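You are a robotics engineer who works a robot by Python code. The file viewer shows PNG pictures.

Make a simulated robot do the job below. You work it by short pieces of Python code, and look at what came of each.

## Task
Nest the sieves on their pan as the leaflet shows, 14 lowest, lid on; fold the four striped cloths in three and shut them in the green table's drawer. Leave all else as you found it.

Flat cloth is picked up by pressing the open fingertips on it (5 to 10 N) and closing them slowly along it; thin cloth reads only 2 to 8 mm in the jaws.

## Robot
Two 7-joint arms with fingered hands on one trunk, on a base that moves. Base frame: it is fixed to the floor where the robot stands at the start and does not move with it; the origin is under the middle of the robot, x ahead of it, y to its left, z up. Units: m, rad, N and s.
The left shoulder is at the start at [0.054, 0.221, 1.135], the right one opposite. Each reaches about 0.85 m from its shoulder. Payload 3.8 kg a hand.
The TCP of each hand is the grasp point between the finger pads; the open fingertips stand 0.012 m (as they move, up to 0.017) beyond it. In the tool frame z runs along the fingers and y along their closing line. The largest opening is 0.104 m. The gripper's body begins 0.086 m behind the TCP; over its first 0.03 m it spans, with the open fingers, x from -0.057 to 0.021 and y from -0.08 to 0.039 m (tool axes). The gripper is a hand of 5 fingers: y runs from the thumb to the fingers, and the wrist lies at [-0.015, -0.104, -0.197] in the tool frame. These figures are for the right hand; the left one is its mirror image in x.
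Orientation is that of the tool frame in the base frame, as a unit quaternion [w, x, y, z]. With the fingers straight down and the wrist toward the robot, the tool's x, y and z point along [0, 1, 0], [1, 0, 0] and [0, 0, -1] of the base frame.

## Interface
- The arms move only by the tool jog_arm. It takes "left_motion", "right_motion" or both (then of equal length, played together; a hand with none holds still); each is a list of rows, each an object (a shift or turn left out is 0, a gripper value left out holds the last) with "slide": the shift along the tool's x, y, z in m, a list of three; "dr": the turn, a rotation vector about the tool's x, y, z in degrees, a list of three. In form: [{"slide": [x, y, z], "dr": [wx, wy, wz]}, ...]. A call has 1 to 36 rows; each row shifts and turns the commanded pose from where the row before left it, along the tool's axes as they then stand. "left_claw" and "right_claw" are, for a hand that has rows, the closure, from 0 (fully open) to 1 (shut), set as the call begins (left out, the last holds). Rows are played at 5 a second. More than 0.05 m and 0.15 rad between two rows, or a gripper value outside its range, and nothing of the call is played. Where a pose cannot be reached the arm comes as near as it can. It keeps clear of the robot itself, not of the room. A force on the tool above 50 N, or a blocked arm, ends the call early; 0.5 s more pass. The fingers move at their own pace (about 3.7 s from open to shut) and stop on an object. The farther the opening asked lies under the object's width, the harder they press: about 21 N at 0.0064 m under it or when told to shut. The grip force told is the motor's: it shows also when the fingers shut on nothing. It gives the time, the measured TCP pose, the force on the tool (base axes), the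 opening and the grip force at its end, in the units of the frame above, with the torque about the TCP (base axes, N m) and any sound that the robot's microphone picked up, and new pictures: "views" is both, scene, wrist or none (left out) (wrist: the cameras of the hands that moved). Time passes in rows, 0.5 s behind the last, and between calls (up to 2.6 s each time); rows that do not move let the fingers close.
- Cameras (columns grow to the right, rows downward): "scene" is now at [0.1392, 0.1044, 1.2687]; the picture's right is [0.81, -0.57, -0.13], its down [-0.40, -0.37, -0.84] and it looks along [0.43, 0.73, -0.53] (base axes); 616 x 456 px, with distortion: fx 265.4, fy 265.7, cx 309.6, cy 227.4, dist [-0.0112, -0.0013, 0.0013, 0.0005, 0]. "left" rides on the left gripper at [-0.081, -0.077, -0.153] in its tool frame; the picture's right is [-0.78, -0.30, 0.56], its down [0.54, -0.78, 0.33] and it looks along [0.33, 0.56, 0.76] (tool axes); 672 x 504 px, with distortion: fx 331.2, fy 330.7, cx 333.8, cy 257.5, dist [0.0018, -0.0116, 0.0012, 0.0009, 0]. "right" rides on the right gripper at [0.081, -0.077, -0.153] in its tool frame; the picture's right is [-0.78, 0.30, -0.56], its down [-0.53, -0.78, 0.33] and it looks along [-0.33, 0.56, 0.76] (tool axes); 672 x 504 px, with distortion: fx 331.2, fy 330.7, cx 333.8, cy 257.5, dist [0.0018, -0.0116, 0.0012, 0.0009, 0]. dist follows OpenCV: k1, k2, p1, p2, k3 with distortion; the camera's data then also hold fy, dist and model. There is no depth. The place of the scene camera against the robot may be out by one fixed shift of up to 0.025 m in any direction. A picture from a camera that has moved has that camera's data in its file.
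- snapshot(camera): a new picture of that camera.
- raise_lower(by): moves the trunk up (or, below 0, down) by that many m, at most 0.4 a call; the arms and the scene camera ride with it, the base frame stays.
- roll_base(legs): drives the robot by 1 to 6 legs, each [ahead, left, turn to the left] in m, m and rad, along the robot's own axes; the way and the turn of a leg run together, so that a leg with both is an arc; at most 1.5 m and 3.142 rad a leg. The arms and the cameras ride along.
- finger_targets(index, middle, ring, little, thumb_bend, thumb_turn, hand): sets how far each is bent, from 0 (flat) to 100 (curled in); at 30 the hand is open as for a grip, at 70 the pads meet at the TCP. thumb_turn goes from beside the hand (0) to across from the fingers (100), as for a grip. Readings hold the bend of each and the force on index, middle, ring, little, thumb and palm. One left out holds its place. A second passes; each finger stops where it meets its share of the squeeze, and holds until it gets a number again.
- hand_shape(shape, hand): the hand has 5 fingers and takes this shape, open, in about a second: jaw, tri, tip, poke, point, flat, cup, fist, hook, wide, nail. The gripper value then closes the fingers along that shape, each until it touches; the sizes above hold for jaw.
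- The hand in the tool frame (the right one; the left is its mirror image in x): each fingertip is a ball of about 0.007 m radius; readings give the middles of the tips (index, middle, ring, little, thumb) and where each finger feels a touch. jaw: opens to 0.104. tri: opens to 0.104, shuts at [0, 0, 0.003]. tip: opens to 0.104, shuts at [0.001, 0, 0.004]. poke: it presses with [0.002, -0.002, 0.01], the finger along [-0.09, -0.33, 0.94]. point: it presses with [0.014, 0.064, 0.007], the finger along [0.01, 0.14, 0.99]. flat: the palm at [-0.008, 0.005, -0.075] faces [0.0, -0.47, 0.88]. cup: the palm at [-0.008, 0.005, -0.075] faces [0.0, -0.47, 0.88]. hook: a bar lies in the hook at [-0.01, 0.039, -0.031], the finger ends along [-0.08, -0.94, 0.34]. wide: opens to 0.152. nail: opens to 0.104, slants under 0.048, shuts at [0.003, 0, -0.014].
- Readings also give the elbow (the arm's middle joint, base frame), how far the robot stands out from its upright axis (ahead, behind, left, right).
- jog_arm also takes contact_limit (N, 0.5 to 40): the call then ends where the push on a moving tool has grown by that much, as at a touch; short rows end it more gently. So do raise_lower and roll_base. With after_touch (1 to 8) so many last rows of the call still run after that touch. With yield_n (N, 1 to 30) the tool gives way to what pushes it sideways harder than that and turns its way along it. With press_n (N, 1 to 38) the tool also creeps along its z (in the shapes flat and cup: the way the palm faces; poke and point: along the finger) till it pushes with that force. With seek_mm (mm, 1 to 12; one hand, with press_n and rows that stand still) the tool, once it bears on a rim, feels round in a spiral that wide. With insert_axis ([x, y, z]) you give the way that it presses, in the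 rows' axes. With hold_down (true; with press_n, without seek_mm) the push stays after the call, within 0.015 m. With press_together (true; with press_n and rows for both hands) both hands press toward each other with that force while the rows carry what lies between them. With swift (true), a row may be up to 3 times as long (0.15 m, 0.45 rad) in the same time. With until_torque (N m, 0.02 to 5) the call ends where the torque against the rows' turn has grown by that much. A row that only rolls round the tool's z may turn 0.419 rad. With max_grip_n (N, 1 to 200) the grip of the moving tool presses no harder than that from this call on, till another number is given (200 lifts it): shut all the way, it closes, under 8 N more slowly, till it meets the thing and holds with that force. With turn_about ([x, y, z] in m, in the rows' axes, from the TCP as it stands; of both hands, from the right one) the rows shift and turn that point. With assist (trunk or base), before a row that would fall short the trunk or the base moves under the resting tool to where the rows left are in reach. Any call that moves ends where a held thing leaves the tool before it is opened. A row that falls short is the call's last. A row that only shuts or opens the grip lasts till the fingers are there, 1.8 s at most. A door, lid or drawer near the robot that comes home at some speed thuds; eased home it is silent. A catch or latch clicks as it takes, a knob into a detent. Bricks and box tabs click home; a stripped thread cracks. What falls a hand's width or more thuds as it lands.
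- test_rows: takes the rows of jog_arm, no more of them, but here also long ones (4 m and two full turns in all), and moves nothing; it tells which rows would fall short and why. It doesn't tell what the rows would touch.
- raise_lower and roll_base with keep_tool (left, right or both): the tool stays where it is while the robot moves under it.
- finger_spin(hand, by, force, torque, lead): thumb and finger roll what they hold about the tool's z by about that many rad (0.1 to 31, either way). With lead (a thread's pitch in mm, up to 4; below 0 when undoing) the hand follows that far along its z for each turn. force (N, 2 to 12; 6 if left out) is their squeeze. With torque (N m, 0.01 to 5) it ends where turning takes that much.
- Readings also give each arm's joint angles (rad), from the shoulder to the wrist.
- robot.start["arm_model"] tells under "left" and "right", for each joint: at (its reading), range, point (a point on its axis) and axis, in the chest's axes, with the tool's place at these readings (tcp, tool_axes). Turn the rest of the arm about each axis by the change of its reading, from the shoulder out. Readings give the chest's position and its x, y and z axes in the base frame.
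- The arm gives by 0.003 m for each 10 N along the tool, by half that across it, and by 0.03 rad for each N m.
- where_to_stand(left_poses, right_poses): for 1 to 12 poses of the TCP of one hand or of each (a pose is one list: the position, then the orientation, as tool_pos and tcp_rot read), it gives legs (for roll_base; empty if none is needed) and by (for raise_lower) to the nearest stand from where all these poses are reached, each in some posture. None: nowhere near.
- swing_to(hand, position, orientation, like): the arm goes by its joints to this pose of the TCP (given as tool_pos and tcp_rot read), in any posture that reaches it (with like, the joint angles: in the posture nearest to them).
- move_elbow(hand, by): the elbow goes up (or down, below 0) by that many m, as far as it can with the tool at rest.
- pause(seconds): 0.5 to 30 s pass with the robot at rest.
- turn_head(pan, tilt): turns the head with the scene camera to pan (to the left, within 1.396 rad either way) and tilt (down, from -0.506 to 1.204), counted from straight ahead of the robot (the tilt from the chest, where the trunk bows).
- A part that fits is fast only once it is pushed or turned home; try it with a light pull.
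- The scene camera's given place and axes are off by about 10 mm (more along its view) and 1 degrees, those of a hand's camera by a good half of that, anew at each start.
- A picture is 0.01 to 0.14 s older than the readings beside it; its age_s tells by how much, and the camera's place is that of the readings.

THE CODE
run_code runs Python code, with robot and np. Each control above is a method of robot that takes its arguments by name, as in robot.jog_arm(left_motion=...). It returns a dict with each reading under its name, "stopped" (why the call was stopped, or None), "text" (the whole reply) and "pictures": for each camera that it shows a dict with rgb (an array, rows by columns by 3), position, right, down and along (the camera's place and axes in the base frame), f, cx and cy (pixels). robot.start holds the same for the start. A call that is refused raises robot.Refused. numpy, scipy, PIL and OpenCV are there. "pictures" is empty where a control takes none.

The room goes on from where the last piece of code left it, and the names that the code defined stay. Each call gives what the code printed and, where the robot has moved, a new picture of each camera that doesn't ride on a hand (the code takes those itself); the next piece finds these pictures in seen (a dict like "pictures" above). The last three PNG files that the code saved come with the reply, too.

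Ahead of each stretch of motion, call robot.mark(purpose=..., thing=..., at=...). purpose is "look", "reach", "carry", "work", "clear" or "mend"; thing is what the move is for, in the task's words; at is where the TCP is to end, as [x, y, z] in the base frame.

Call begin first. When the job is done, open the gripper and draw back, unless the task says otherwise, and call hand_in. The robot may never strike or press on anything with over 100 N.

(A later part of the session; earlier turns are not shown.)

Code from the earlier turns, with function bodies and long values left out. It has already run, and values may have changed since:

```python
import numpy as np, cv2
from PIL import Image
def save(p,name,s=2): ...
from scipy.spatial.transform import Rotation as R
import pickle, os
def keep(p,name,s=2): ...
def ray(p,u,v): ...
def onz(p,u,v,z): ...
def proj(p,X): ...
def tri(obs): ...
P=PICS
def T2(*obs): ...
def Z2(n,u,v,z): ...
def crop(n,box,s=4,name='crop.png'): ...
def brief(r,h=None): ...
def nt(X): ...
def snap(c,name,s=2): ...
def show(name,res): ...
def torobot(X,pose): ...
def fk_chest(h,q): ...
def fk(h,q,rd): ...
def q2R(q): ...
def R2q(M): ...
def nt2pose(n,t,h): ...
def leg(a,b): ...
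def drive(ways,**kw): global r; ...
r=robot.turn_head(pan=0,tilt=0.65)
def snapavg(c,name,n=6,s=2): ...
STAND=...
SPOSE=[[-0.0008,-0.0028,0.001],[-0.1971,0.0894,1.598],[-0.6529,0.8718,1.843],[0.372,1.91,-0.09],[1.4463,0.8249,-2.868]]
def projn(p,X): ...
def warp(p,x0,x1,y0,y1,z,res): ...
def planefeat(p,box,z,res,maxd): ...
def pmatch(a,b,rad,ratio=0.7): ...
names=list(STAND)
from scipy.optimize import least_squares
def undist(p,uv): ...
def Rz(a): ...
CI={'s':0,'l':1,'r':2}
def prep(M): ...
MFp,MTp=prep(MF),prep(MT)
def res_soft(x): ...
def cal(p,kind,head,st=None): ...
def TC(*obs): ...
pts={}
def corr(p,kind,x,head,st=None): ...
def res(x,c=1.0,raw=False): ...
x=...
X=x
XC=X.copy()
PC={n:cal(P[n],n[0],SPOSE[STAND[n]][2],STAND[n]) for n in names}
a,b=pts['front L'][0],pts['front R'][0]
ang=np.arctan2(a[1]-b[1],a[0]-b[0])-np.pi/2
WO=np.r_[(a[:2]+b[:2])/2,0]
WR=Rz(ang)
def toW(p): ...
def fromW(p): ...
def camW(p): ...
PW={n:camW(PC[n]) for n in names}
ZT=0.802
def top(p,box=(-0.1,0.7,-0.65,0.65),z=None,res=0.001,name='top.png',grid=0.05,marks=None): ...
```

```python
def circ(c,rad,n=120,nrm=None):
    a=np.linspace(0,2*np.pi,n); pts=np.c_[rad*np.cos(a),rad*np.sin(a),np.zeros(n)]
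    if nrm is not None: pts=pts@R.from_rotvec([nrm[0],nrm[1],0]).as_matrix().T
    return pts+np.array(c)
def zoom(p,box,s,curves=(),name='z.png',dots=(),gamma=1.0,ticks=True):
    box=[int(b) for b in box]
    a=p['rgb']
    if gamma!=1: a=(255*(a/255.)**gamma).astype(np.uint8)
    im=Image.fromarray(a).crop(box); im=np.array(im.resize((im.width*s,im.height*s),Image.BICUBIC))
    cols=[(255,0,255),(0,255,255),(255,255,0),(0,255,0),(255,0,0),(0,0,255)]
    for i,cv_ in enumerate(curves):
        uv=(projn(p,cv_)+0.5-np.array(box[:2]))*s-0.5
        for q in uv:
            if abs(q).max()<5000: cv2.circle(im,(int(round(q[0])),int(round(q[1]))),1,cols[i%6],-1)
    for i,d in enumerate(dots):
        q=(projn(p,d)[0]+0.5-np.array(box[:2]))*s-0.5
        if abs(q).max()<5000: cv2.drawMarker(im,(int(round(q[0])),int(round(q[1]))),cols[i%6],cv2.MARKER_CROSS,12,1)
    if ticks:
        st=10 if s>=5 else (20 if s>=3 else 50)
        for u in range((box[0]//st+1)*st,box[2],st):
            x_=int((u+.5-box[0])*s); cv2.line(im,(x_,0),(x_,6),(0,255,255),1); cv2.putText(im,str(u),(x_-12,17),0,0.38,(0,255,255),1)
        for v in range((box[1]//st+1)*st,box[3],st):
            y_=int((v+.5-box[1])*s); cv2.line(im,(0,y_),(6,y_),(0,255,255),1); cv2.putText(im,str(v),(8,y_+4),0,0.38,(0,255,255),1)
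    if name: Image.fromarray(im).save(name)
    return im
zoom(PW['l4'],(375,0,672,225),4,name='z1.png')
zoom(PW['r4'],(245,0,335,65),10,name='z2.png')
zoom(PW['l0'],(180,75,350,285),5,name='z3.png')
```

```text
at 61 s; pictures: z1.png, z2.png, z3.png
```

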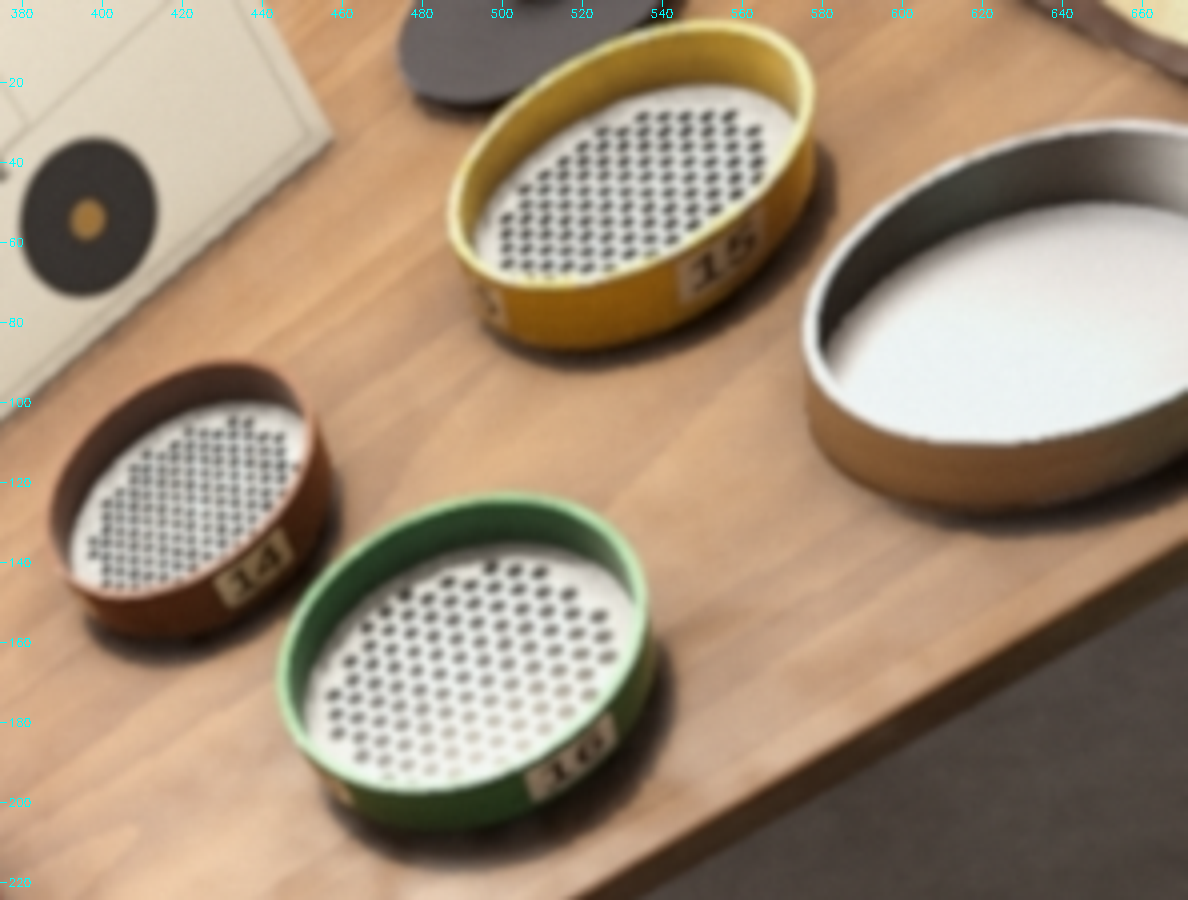

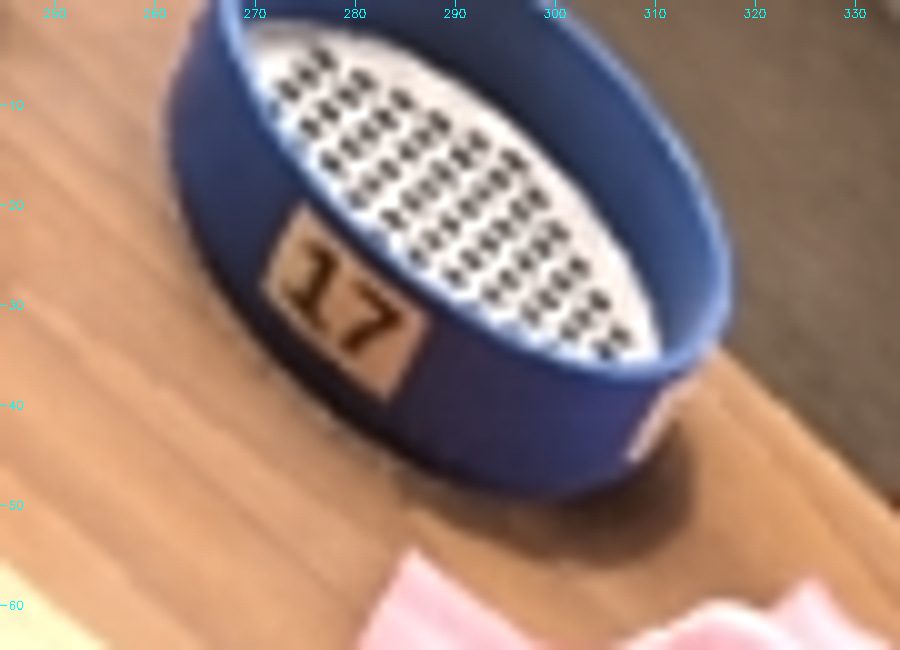

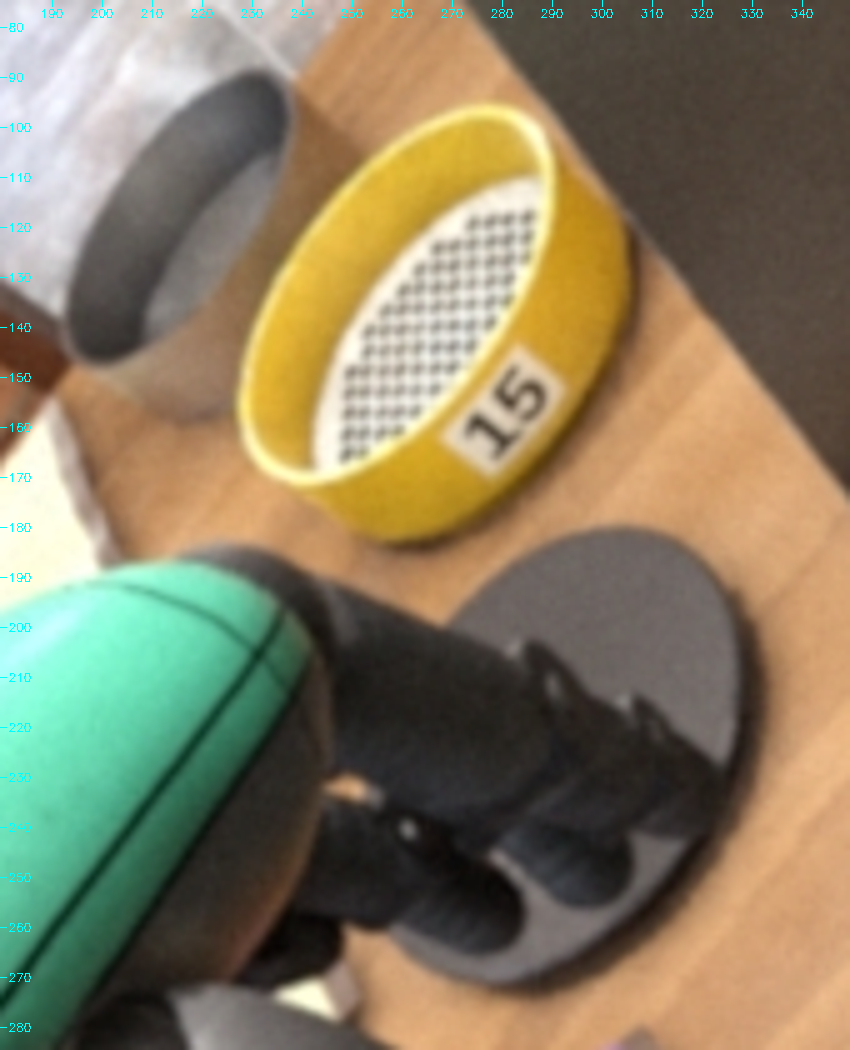

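```python
from scipy.ndimage import map_coordinates, gaussian_filter
from scipy.optimize import minimize
def gray(p,sig=0.0):
    g=p['rgb'].astype(float).mean(2); g=np.log(g+25)
    return gaussian_filter(g,sig) if sig else g
def ringscore(p,g,c,rad,w=1.6,nrm=None,mask=None):
    C=circ(c,rad,181,nrm); uv=projn(p,C); t=np.gradient(uv,axis=0); t/=np.linalg.norm(t,axis=1,keepdims=True)+1e-9
    n=np.c_[-t[:,1],t[:,0]]
    S=lambda q: map_coordinates(g,[q[:,1],q[:,0]],order=1,mode='nearest')
    v=S(uv)-0.5*(S(uv+w*n)+S(uv-w*n))
    ok=(uv[:,0]>3)&(uv[:,0]<g.shape[1]-4)&(uv[:,1]>3)&(uv[:,1]<g.shape[0]-4)
    if mask is not None: ok&=map_coordinates(mask.astype(float),[uv[:,1],uv[:,0]],order=0,mode='nearest')>0.5
    return np.sum(np.tanh(v*5)*ok)/181
def fitring(ps,c0,rad=None,z=None,span=0.008,w=None,masks=None):
    gs=[gray(p,0.5) for p in ps]
    def un(x): return [x[0],x[1],x[2] if z is None else z],(x[3] if rad is None else rad)
    ws=[w or max(1.4,0.0022*p['f']/np.linalg.norm(p['position']-np.array(c0[:3]))+0.6) for p in ps]
    def f(x):
        c,rr=un(x); return -sum(ringscore(p,g,c,rr,ww,mask=(masks[i] if masks else None)) for i,(p,g,ww) in enumerate(zip(ps,gs,ws)))
    x0=np.r_[c0[:3],0.0585]
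    cand=sorted([(f(x0+[a,b,0,0]),a,b) for a in np.arange(-span,span+1e-4,0.0015) for b in np.arange(-span,span+1e-4,0.0015)])[:3]
    best=min((minimize(f,x0+[a,b,0,0],method='Nelder-Mead',options=dict(initial_simplex=x0+[a,b,0,0]+np.r_[np.zeros((1,4)),np.eye(4)*0.0015],xatol=2e-5,fatol=1e-5)) for _,a,b in cand),key=lambda s:s.fun)
    c,rr=un(best.x); return np.array(c),rr,-best.fun/len(ps)
G={'14':(0.245,0.305,0.843),'15':(0.24,0.11,0.843),'16':(0.095,0.265,0.843),'18':(0.155,0.52,0.843),'pan':(0.085,0.075,0.84),'17':(0.565,-0.25,0.843)}
V={'14':['s8','l4'],'15':['s8','l4','l0'],'16':['s8','l4'],'18':['s8','l4'],'pan':['s8','l4'],'17':['s8','r4','s5','s4']}
OBJ={}
for k in G:
    c,rr,sc=fitring([PW[n] for n in V[k]],G[k]); OBJ[k]=c; print(k,c,round(rr,4),round(sc,2))
cv=[circ(OBJ[k],0.0585) for k in OBJ]
zoom(PW['l4'],(375,0,672,225),4,cv,name='z1.png')
zoom(PW['s8'],(125,190,395,330),4,cv,name='z2.png')
```

```text
14 [0.2478 0.3079 0.8411] 0.0587 0.67
15 [0.2338 0.1144 0.8435] 0.0581 0.61
16 [0.0931 0.2695 0.8406] 0.0587 0.8
18 [0.1512 0.5225 0.8425] 0.0586 0.65
pan [0.0848 0.0775 0.8363] 0.0587 0.68
17 [ 0.5547 -0.2532  0.8451] 0.0585 0.51
at 61 s; pictures: z1.png, z2.png
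```

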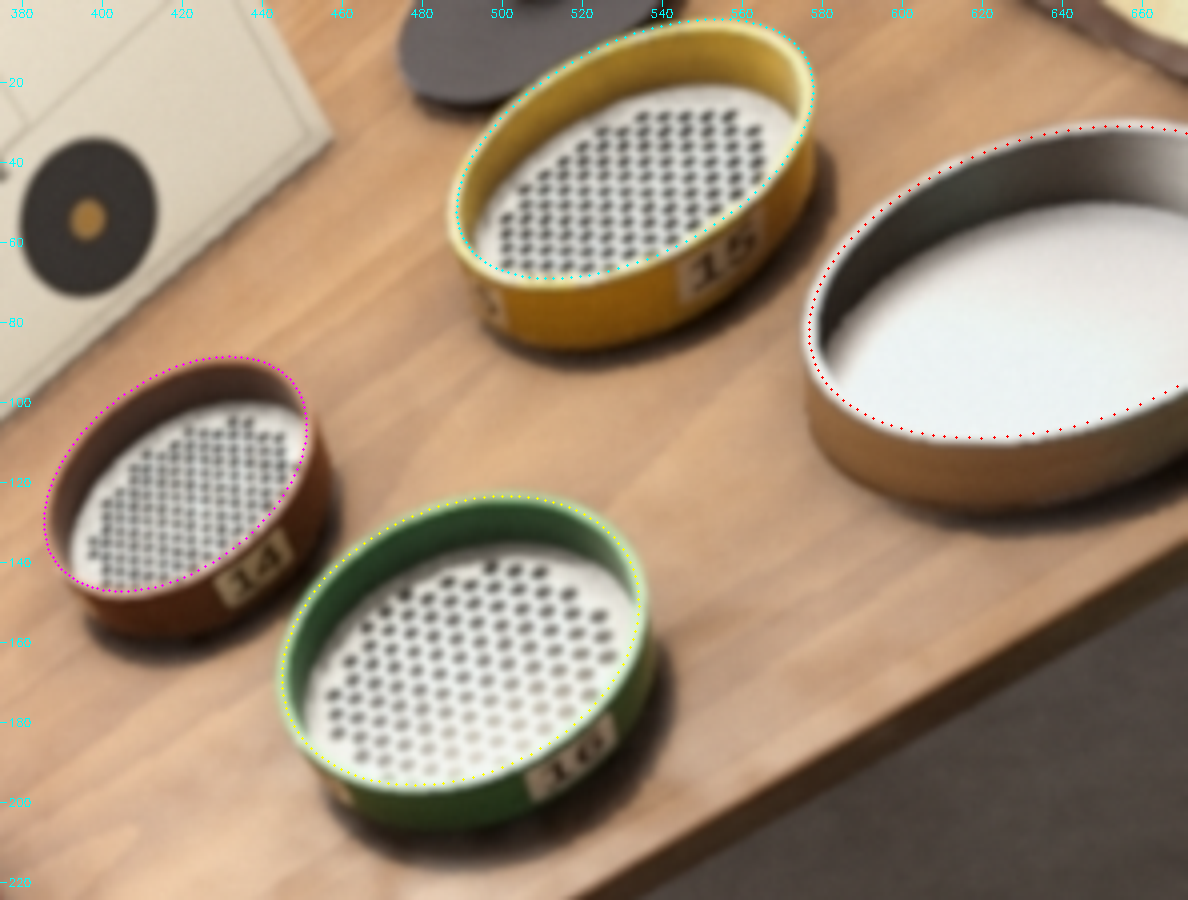

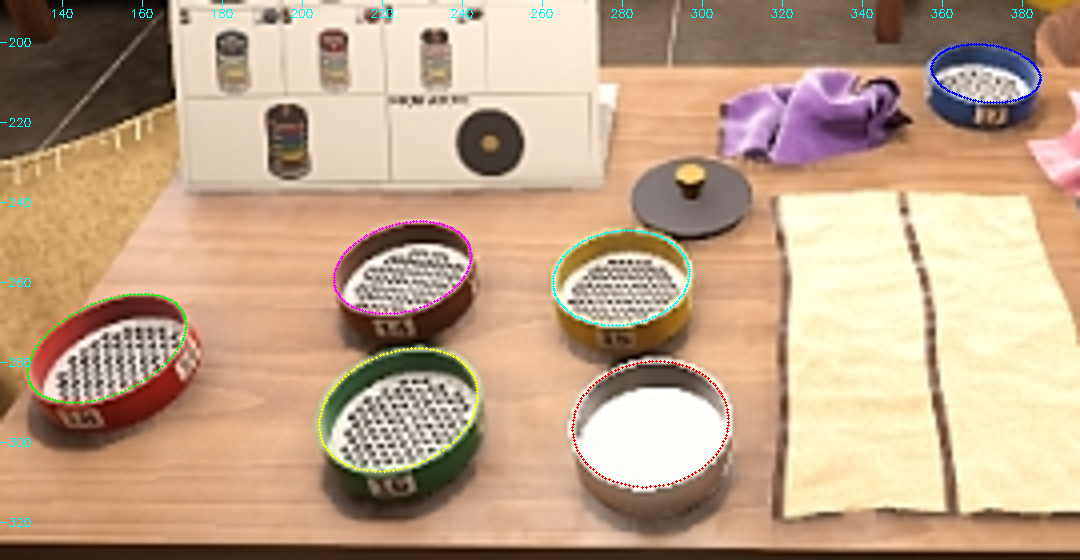

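```python
def Rtool(yaw,pitch=0,roll=0):
    # yaw about vertical (deg); pitch>0: fingertips lean forward (along tool y); roll>0: fingertips lean toward tool +x
    B=np.array([[0,1,0],[1,0,0],[0,0,-1.]]).T
    return Rz(np.radians(yaw))@B@R.from_rotvec([-np.radians(pitch),0,0]).as_matrix()@R.from_rotvec([0,np.radians(roll),0]).as_matrix()
def poseB(p,M): return [float(v) for v in fromW(p)]+R2q(WR@M)
def baseW(rd=None):
    rd=rd or r; b=rd['robot x, y, heading']; return np.r_[toW([b[0],b[1],0])[:2],(b[2]-ang+np.pi)%(2*np.pi)-np.pi]
L=[poseB([*OBJ[k][:2],0.823],Rtool(-15)) for k in ['14','15','16','18']]+[poseB([0.085,0.078,z],Rtool(-15)) for z in (0.85,1.05)]
Rr=[poseB([*OBJ['17'][:2],0.823],Rtool(0)),poseB([0.385,0.06,0.83],Rtool(20)),poseB([0.085,0.078,1.06],Rtool(20))]
for kw in [dict(left_poses=L),dict(right_poses=Rr),dict(left_poses=L,right_poses=Rr),dict(right_poses=Rr[1:],left_poses=L)]:
    try:
        o=robot.where_to_stand(**kw); print(o['text'])
    except robot.Refused as e: print('ref',e)
print(Rtool(0,20))
```

```text
legs: [[0.15, 0.075, 0.0]]
by: -0.2
legs: [[0.3, -0.075, 0.0], [0.0, 0.0, 0.524]]
by: -0.3
legs: [[0.3, -0.075, 0.0], [0.0, 0.0, 0.524]]
by: -0.3
legs: [[0.225, 0.0, 0.0], [0.0, 0.0, 0.262]]
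by: -0.3
[[ 0.      0.9397  0.342 ]
 [ 1.      0.      0.    ]
 [ 0.      0.342  -0.9397]]
at 61 s; pictures: scene
```

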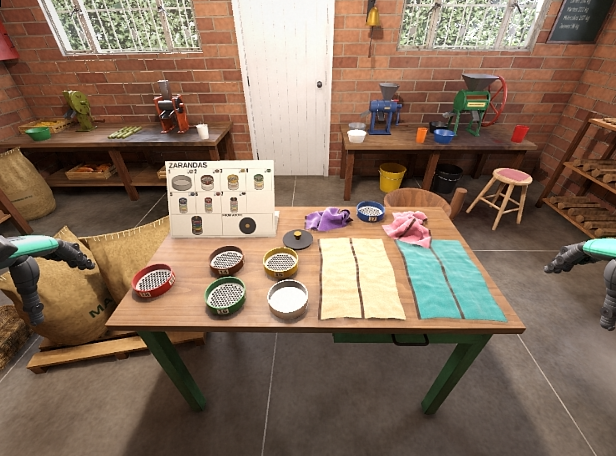

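```python
def W2pose(x,y,h): return np.r_[fromW([x,y,0])[:2],h+ang]
def toolW(h,rd=None):
    rd=rd or r; return toW(rd[h+'_tool_pos']), WR.T@q2R(rd[h+'_tcp_rot'])
def ypr(M):
    B=np.array([[0,1,0],[1,0,0],[0,0,-1.]]).T
    e=R.from_matrix(B.T@M).as_euler('ZXY',degrees=True); return np.array([-e[0],-e[1],e[2]])
def bw(hs=('left','right'),rd=None):
    rd=rd or r
    print('t',rd['time_s'],'stopped',rd['stopped'],'base',baseW(rd),'chest',toW(rd['chest position']),'pitch',round(float(np.arcsin(-rd['chest axes'][0][2])),3))
    for h in ([hs] if isinstance(hs,str) else hs):
        p,M=toolW(h,rd)
        print(' ',h,p,'ypr',np.round(ypr(M),1),'F',np.round(np.array(rd[h+'_ft_force'])@WR,1),'T',np.round(np.array(rd[h+'_torque'])@WR,2),'gap',rd[h+'_finger_gap'],'grip',rd[h+'_finger_force'],rd[h+'_finger forces'],'q',rd[h+'_joint angles'])
    known=('time_s','left_t','left_f','left_s','left_b','left_j','left_e','right_t','right_f','right_s','right_b','right_j','right_e','trunk','robot x','stands','chest','head')
    for l in rd['text'].split('\n'):
        if not l.startswith(known) or 'touch' in l.split(':')[0]: print('  >>',l)
RAW={}
def look(c,name,n=1,s=0):
    p=snapavg_q(c,n); RAW[name]=(p,c,dict((k,v) for k,v in r.items() if k!='pictures'))
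    PW[name]=camW(cal(p,c[0],r['robot x, y, heading'][2]))
    with open(name+'.pkl','wb') as f: pickle.dump(RAW[name],f)
    if s: save(p,name+'.png',s)
    return PW[name]
def snapavg_q(c,n):
    ps=[robot.snapshot(camera=c)['pictures'][c] for _ in range(n)]
    p=dict(ps[-1]); p['rgb']=np.clip(np.mean([q['rgb'].astype(float) for q in ps],0)+.5,0,255).astype(np.uint8); return p
def mark(purpose,thing,at): robot.mark(purpose=purpose,thing=thing,at=[float(v) for v in fromW(at)])
def driveW(ways,**kw):
    global r
    a=np.array(r['robot x, y, heading']); L=[]
    for b in ways: b=W2pose(*b); L.append(leg(a,b)); a=b
    r=robot.roll_base(legs=L,**kw); return r
print(ypr(Rtool(20,10,5)))
mark('reach','sieve 14',[0.07,0.5,0.93])
driveW([(-0.33,0.06,0)]); bw()
r=robot.raise_lower(by=-0.19); bw(); print(r['stands out'],r['trunk travel left (down, up)'])
look('scene','s9',4,2); look('left','l5',4,2); look('right','r5',4,2)
```

```text
[20. 10.  5.]
t 63.2 stopped None base [-0.3311  0.0563  0.0032] chest [-0.3609  0.0551  1.3444] pitch 0.004
  left [0.0671 0.5007 1.1141] ypr [ 0.3 -0.6 -0. ] F [ 0.3  0.  -0.2] T [-0.01  0.03 -0.01] gap 0.1037 grip 0.1 [0.0, 0.0, 0.0, 0.0, 0.1, 0.0] q [-0.206, 0.887, 0.543, 2.051, 0.986, -1.429, 0.072]
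  right [ 0.0687 -0.389   1.1141] ypr [ 0.  -0.4 -0.2] F [-0.3 -0.2 -0.1] T [ 0.05 -0.05  0.02] gap 0.1037 grip 0.1 [0.0, 0.0, 0.0, 0.0, 0.1, 0.0] q [-0.197, 0.88, 0.539, 2.051, 0.979, -1.436, 0.066]
t 66.1 stopped None base [-0.3308  0.0564  0.0032] chest [-0.3192  0.056   1.1505] pitch 0.143
  left [0.0688 0.5008 0.9246] ypr [ 0.3 -0.3 -0.1] F [ 0.5  0.5 -0.1] T [-0.06  0.07 -0.04] gap 0.1037 grip 0.1 [0.0, 0.0, 0.1, 0.0, 0.0, 0.0] q [-0.15, 0.777, 0.703, 2.171, 0.995, -1.529, 0.019]
  right [ 0.0708 -0.3882  0.9254] ypr [-0.2 -0.4 -0.2] F [-0.2  0.1  0.1] T [-0.01 -0.02 -0.01] gap 0.1037 grip 0.1 [0.1, 0.0, 0.1, 0.0, 0.0, 0.0] q [-0.145, 0.778, 0.7, 2.171, 0.988, -1.531, 0.017]
[0.48, 0.37, 0.51, 0.5] [-0.224, 0.232]
at 66 s; pictures: scene, s9.png, l5.png, r5.png
```

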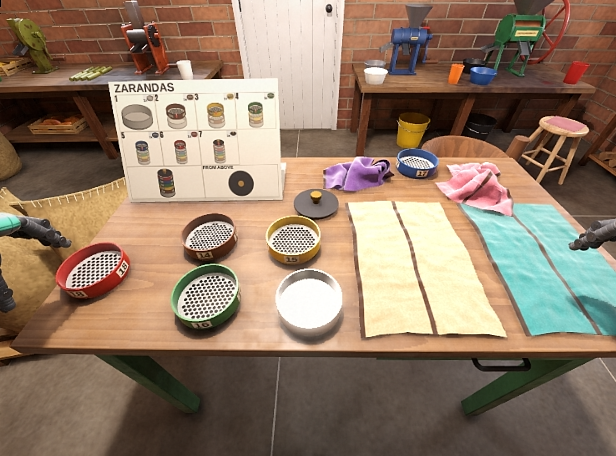

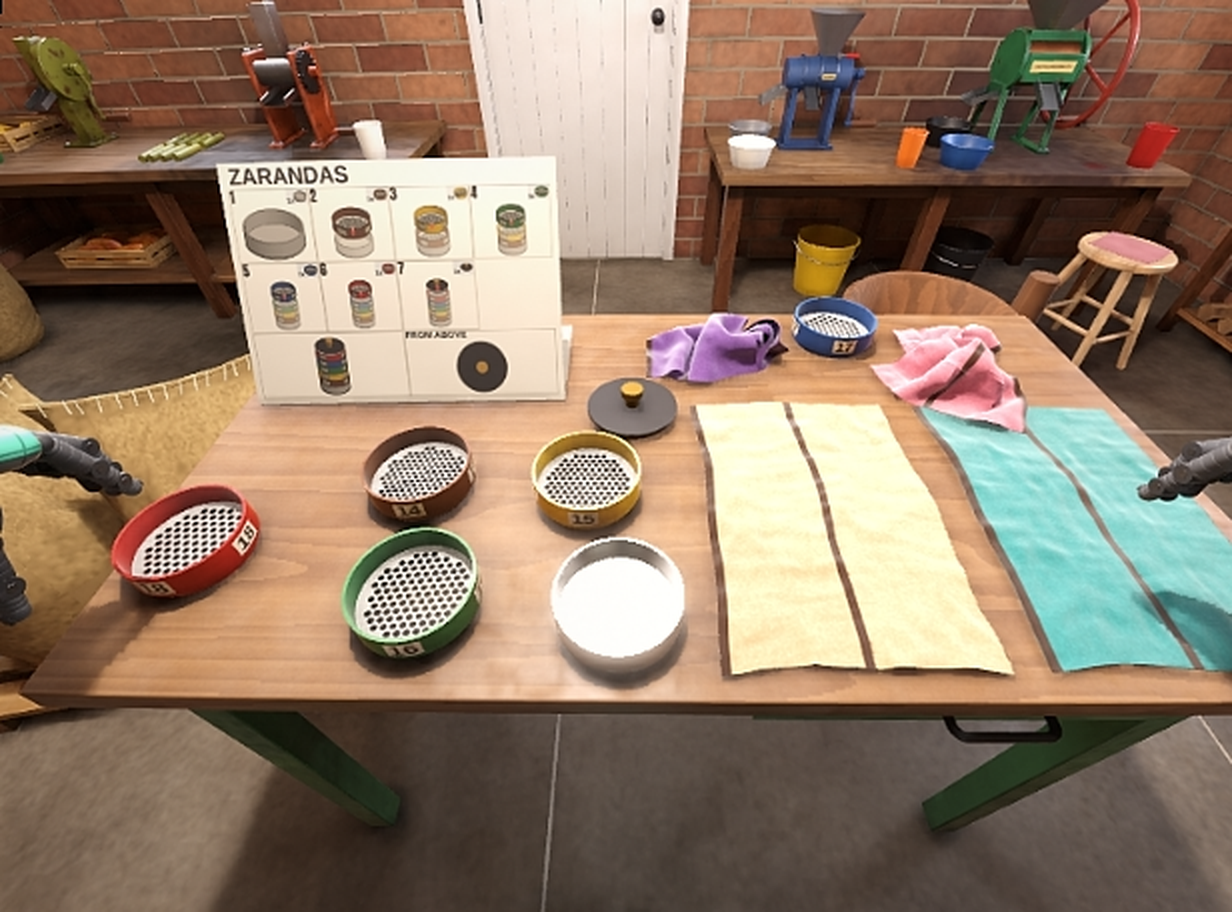

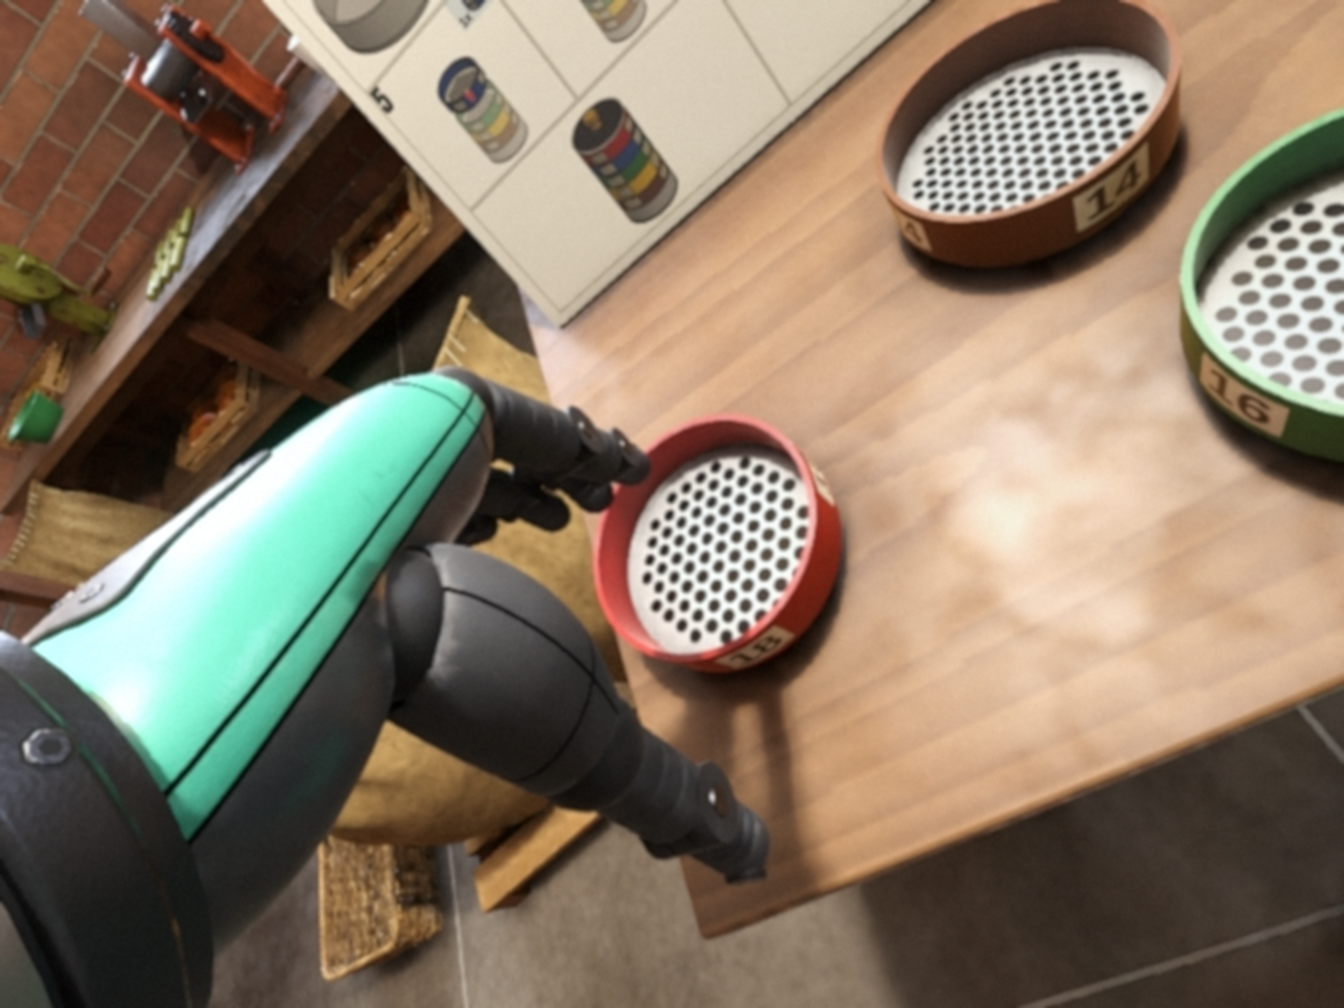

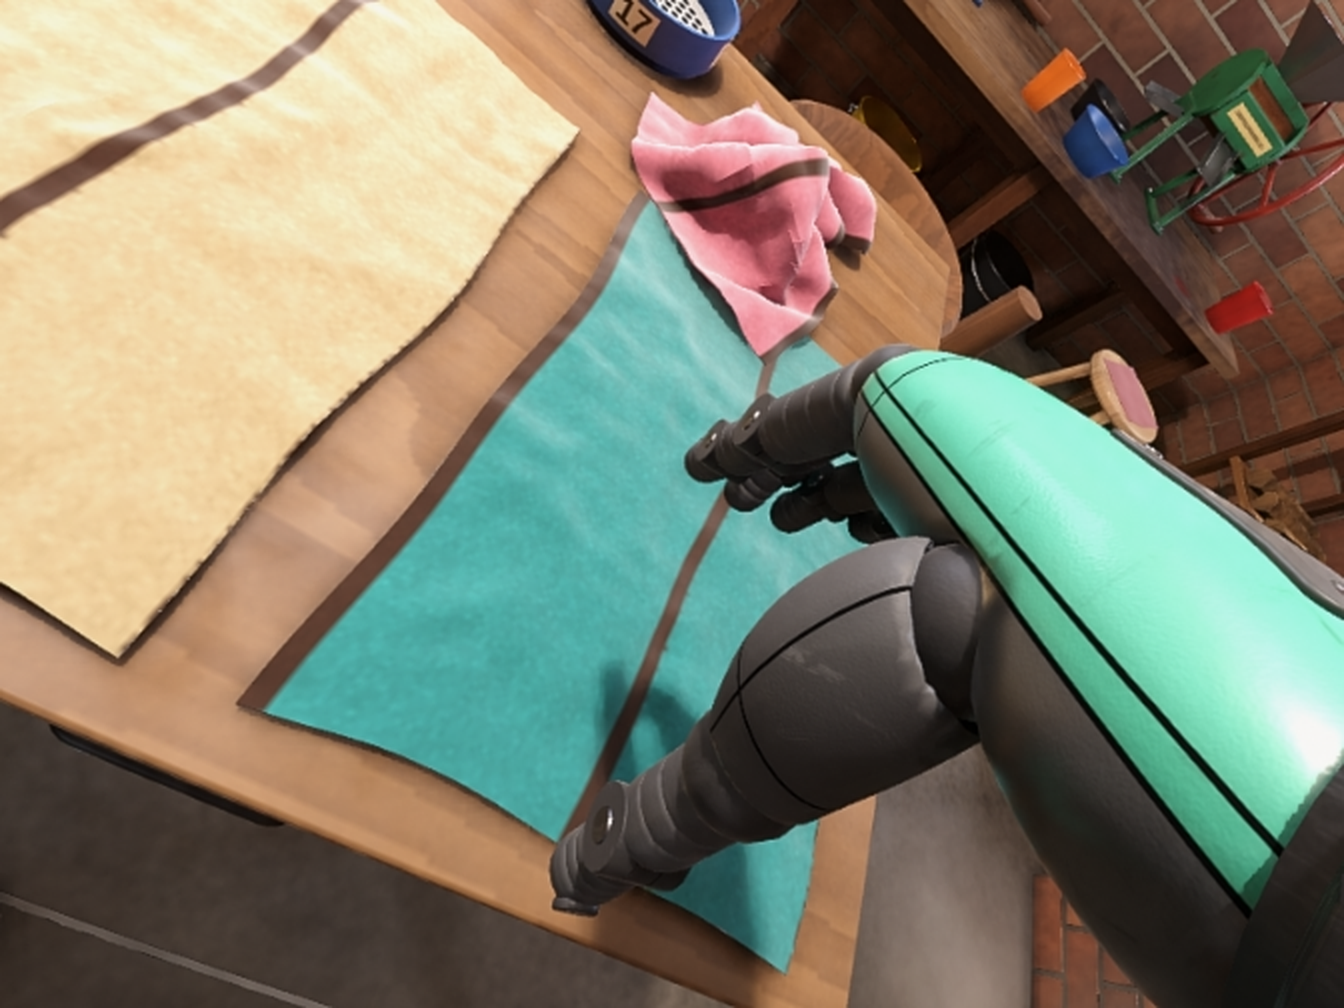

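```python
bw()
zoom(PW['s9'],(105,75,290,205),6,name='z1.png',ticks=False)
zoom(PW['l5'],(200,0,360,125),7,name='z2.png',ticks=False)
for k,vs in {'14':['s9','l5'],'15':['s9'],'16':['s9','l5'],'18':['s9','l5'],'pan':['s9']}.items():
    for n in vs:
        c,rr,sc=fitring([PW[n]],OBJ[k],z=0.8365 if k=='pan' else 0.842,span=0.004); print(k,n,c,round(rr,4),round(sc,2))
top(PW['s9'],box=(-0.05,0.45,-0.05,0.62),z=0.842,res=0.0006,name='t1.png',marks=[(*OBJ[k][:2],0.06) for k in OBJ]);
```

```text
t 66.1 stopped None base [-0.3308  0.0564  0.0032] chest [-0.3192  0.056   1.1505] pitch 0.143
  left [0.0688 0.5008 0.9246] ypr [ 0.3 -0.3 -0.1] F [ 0.5  0.5 -0.1] T [-0.06  0.07 -0.04] gap 0.1037 grip 0.1 [0.0, 0.0, 0.1, 0.0, 0.0, 0.0] q [-0.15, 0.777, 0.703, 2.171, 0.995, -1.529, 0.019]
  right [ 0.0708 -0.3882  0.9254] ypr [-0.2 -0.4 -0.2] F [-0.2  0.1  0.1] T [-0.01 -0.02 -0.01] gap 0.1037 grip 0.1 [0.1, 0.0, 0.1, 0.0, 0.0, 0.0] q [-0.145, 0.778, 0.7, 2.171, 0.988, -1.531, 0.017]
14 s9 [0.2472 0.3074 0.842 ] 0.059 0.78
14 l5 [0.2451 0.3066 0.842 ] 0.0586 0.6
15 s9 [0.2358 0.1131 0.842 ] 0.0589 0.88
16 s9 [0.0914 0.2688 0.842 ] 0.0588 0.89
16 l5 [0.0914 0.2695 0.842 ] 0.0581 0.36
18 s9 [0.1517 0.5225 0.842 ] 0.0583 0.68
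18 l5 [0.1505 0.5202 0.842 ] 0.058 0.71
pan s9 [0.0833 0.076  0.8365] 0.0593 0.65
at 66 s; pictures: z1.png, z2.png, t1.png
```

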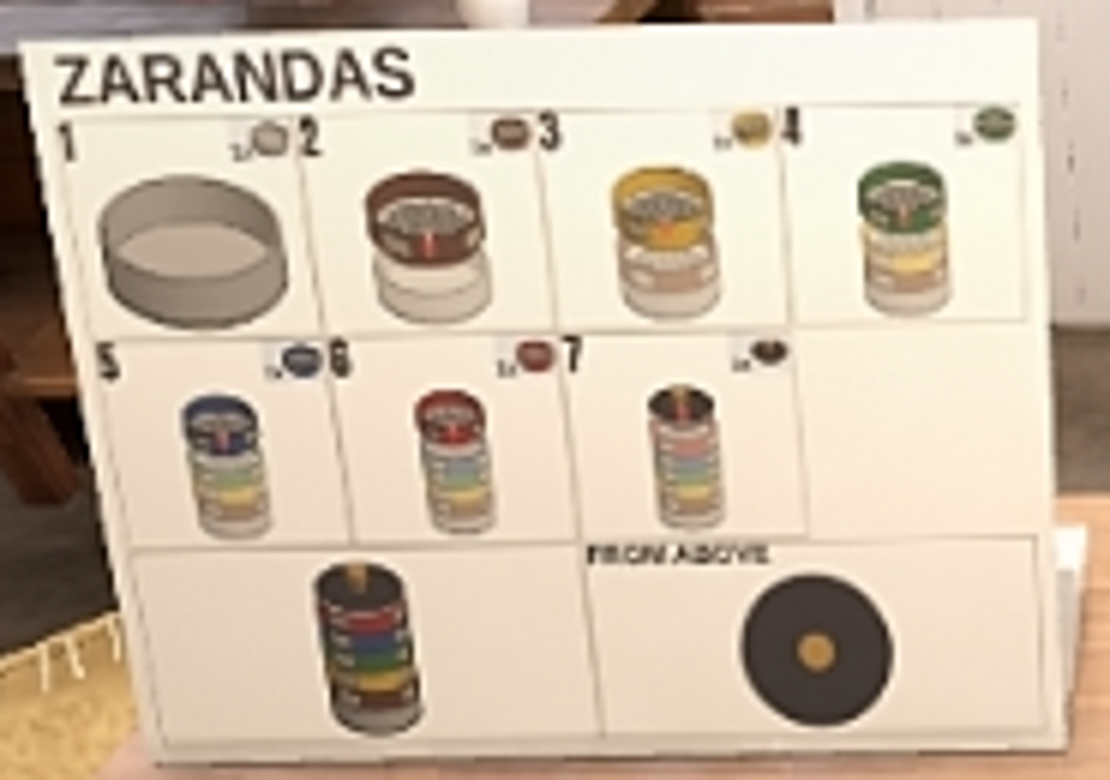

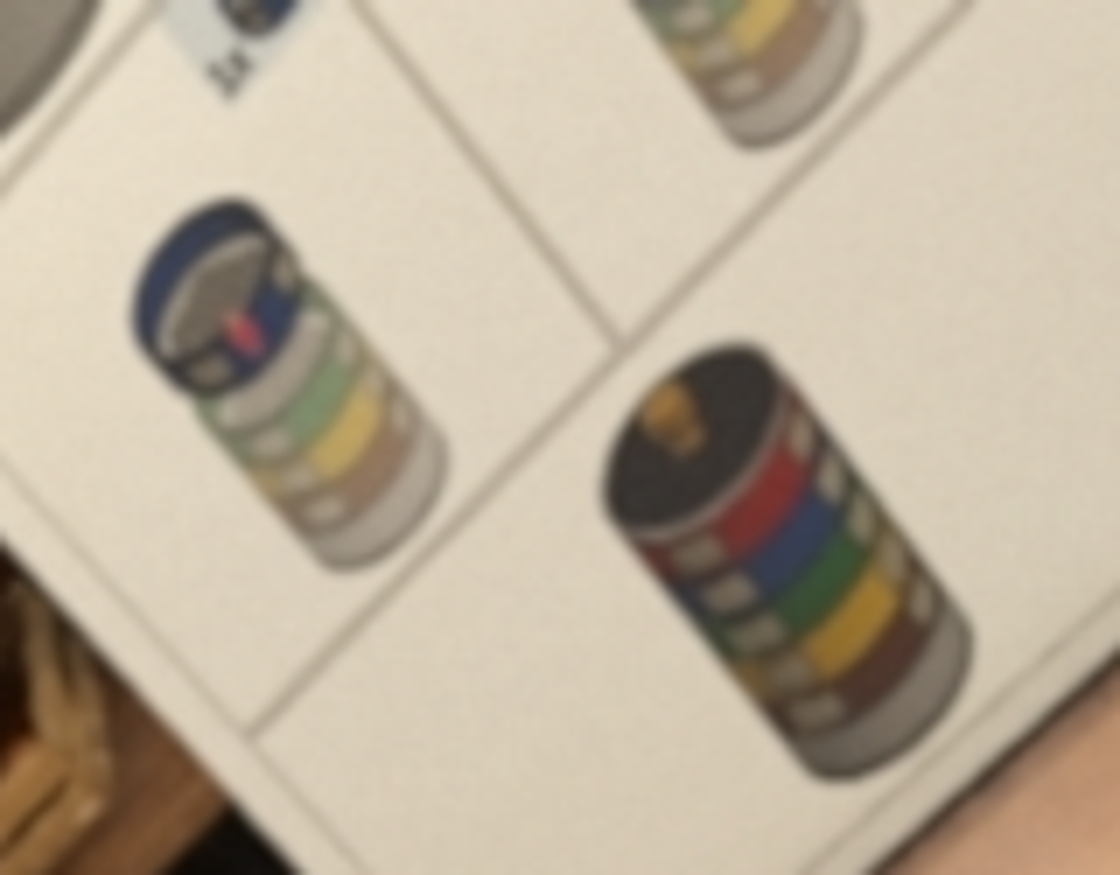

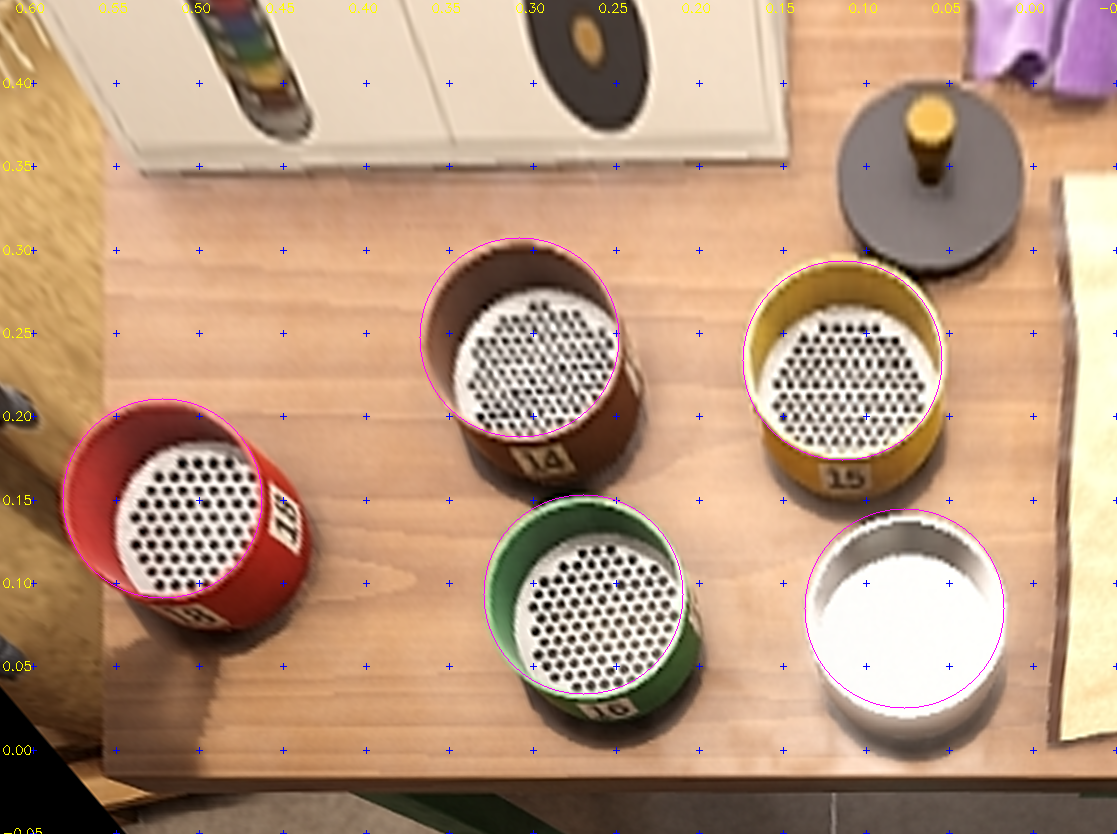

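```python
def unwrap(p,c,rad=0.06,h=0.05,up=0.006):
    a=np.radians(np.arange(90,270,0.2)); zs=c[2]+up-np.arange(0,h,0.00025)
    A,Z=np.meshgrid(a,zs); Q=np.c_[c[0]+rad*np.cos(A.ravel()),c[1]+rad*np.sin(A.ravel()),Z.ravel()]
    uv=projn(p,Q).reshape(*A.shape,2).astype(np.float32)
    im=cv2.remap(p['rgb'],uv[...,0],uv[...,1],cv2.INTER_CUBIC)
    for d in range(-80,81,10):
        x_=int((d+90)/0.2); cv2.line(im,(x_,0),(x_,8),(0,255,255),1); cv2.putText(im,str(d),(x_-10,20),0,0.38,(0,255,255),1)
    return im
OBJ.update({'14':np.array([0.2465,0.307,0.842]),'15':np.array([0.2355,0.113,0.842]),'16':np.array([0.0914,0.269,0.842]),'18':np.array([0.151,0.5215,0.842]),'pan':np.array([0.0833,0.076,0.8365])})
c,rr,sc=fitring([PW['s9']],OBJ['17'],z=0.842,span=0.006);print(c,rr,sc); OBJ['17']=c
Image.fromarray(np.vstack([unwrap(PW['s9'],OBJ[k]) for k in ['14','15','16','17','18']])).save('u.png')

from scipy.spatial.transform import Slerp
def densify(cur,ways,rnd=0.03,N=40):
    # polyline with rounded corners; returns dense positions and rotations
    Ps=[np.array(cur[0],float)]+[np.array(w[0],float) for w in ways]
    Ms=[cur[1]]
    for w in ways: Ms.append(w[1] if len(w)>1 and w[1] is not None else Ms[-1])
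    sl=Slerp(np.arange(len(Ps)),R.from_matrix(np.array(Ms)))
    Ln=[np.linalg.norm(Ps[i+1]-Ps[i]) for i in range(len(Ps)-1)]
    nodes=[(Ps[0],0.)]; dp=[];ds=[]
    def line(a,b):
        for t in np.linspace(0,1,N,endpoint=False): dp.append(a[0]+(b[0]-a[0])*t); ds.append(a[1]+(b[1]-a[1])*t)
    last=(Ps[0],0.)
    for i in range(1,len(Ps)-1):
        f0=min(0.5,rnd/max(Ln[i-1],1e-6)); f1=min(0.5,rnd/max(Ln[i],1e-6))
        a=(Ps[i]+(Ps[i-1]-Ps[i])*f0,i-f0); b=(Ps[i]+(Ps[i+1]-Ps[i])*f1,i+f1)
        line(last,a)
        for t in np.linspace(0,1,N,endpoint=False):
            w=np.array([(1-t)**2,2*t*(1-t),t*t]); dp.append(w@np.array([a[0],Ps[i],b[0]])); ds.append(w@[a[1],i,b[1]])
        last=b
    line(last,(Ps[-1],len(Ps)-1.)); dp.append(Ps[-1]); ds.append(len(Ps)-1.)
    return np.array(dp),np.array(ds),sl
def cost(dp,ds,sl,step,astep):
    Rr=sl(ds); da=(Rr[:-1].inv()*Rr[1:]).magnitude(); dd=np.linalg.norm(np.diff(dp,axis=0),axis=1)
    return np.r_[0,np.cumsum(np.maximum(dd/step,da/astep)+1e-9)]
def ease(n,k0=1.5,k1=2.5):
    t=np.arange(n)+0.5; w=np.minimum(1,np.minimum((t+0.25)/k0,(n-t+0.25)/k1)); return np.cumsum(w)/w.sum(), w.sum()
def nrows(c,k0,k1):
    n=1
    while ease(n,k0,k1)[1]<c and not(n==1 and c<0.3): n+=1
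    return n
def poses2rows(cur,poses):
    p,M=cur; rows=[]
    for q,Nn in poses:
        rows.append({'slide':[float(v) for v in M.T@(np.array(q)-p)],'dr':[float(v) for v in R.from_matrix(M.T@Nn).as_rotvec(degrees=True)]}); p,M=np.array(q),Nn
    return rows
def plan(ways,step=0.04,astep=0.12,rnd=0.03,k0=1.5,k1=2.5,n=None,cur=None):
    D={}
    for h,w in ways.items():
        c0=(cur or {}).get(h) or toolW(h)
        dp,ds,sl=densify(c0,w,rnd); D[h]=(c0,dp,ds,sl,cost(dp,ds,sl,step,astep))
    n=n or max(nrows(d[4][-1],k0,k1) for d in D.values())
    u,_=ease(n,k0,k1); out={}
    for h,(c0,dp,ds,sl,cs) in D.items():
        t=u*cs[-1]; ps=np.c_[[np.interp(t,cs,dp[:,i]) for i in range(3)]].T; Ms=sl(np.clip(np.interp(t,cs,ds),0,ds[-1])).as_matrix()
        out[h]=poses2rows(c0,list(zip(ps,Ms)))
    return out
STILL={'slide':[0.,0.,0.],'dr':[0.,0.,0.]}
PL=('step','astep','rnd','k0','k1','n','cur')
def go(left=None,right=None,pre=0,post=0,quiet=False,**kw):
    global r
    ways={h:w for h,w in (('left',left),('right',right)) if w is not None}
    rows=plan(ways,**{k:kw.pop(k) for k in PL if k in kw})
    r=robot.jog_arm(**{h+'_motion':[STILL]*pre+v+[STILL]*post for h,v in rows.items()},**kw)
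    if not quiet: bw(list(ways))
    return r
def test(left=None,right=None,**kw):
    ways={h:w for h,w in (('left',left),('right',right)) if w is not None}
    rows=plan(ways,**kw); o=robot.test_rows(**{h+'_motion':v for h,v in rows.items()})
    print(len(list(rows.values())[0]),'rows:',o['text']); return o
def hold(hs,n,**kw):
    global r
    hs=[hs] if isinstance(hs,str) else hs
    r=robot.jog_arm(**{h+'_motion':[STILL]*n for h in hs},**kw); bw(hs); return r
def testways(h,ways):
    rows=poses2rows(toolW(h),ways); print(h,robot.test_rows(**{h+'_motion':rows})['text'])
M=Rtool(-15)
testways('left',[([0.2465,0.307,0.88],M),([0.2465,0.307,0.825],M),([0.2465,0.307,0.9],M),([0.083,0.076,0.9],M),([0.083,0.076,0.86],M),([0.2355,0.113,0.9],M),([0.2355,0.113,0.825],M),([0.083,0.076,1.05],M)])
```

```text
[ 0.5595 -0.2536  0.842 ] 0.05824603318570094 0.7741484670096506
left every row is in reach
left fingertips at the last pose, as now bent (base frame): [[0.817, 0.582, 1.045], [0.816, 0.565, 1.044], [0.816, 0.548, 1.048], [0.819, 0.533, 1.067], [0.934, 0.577, 1.046]]
at 66 s; pictures: scene, u.png
```

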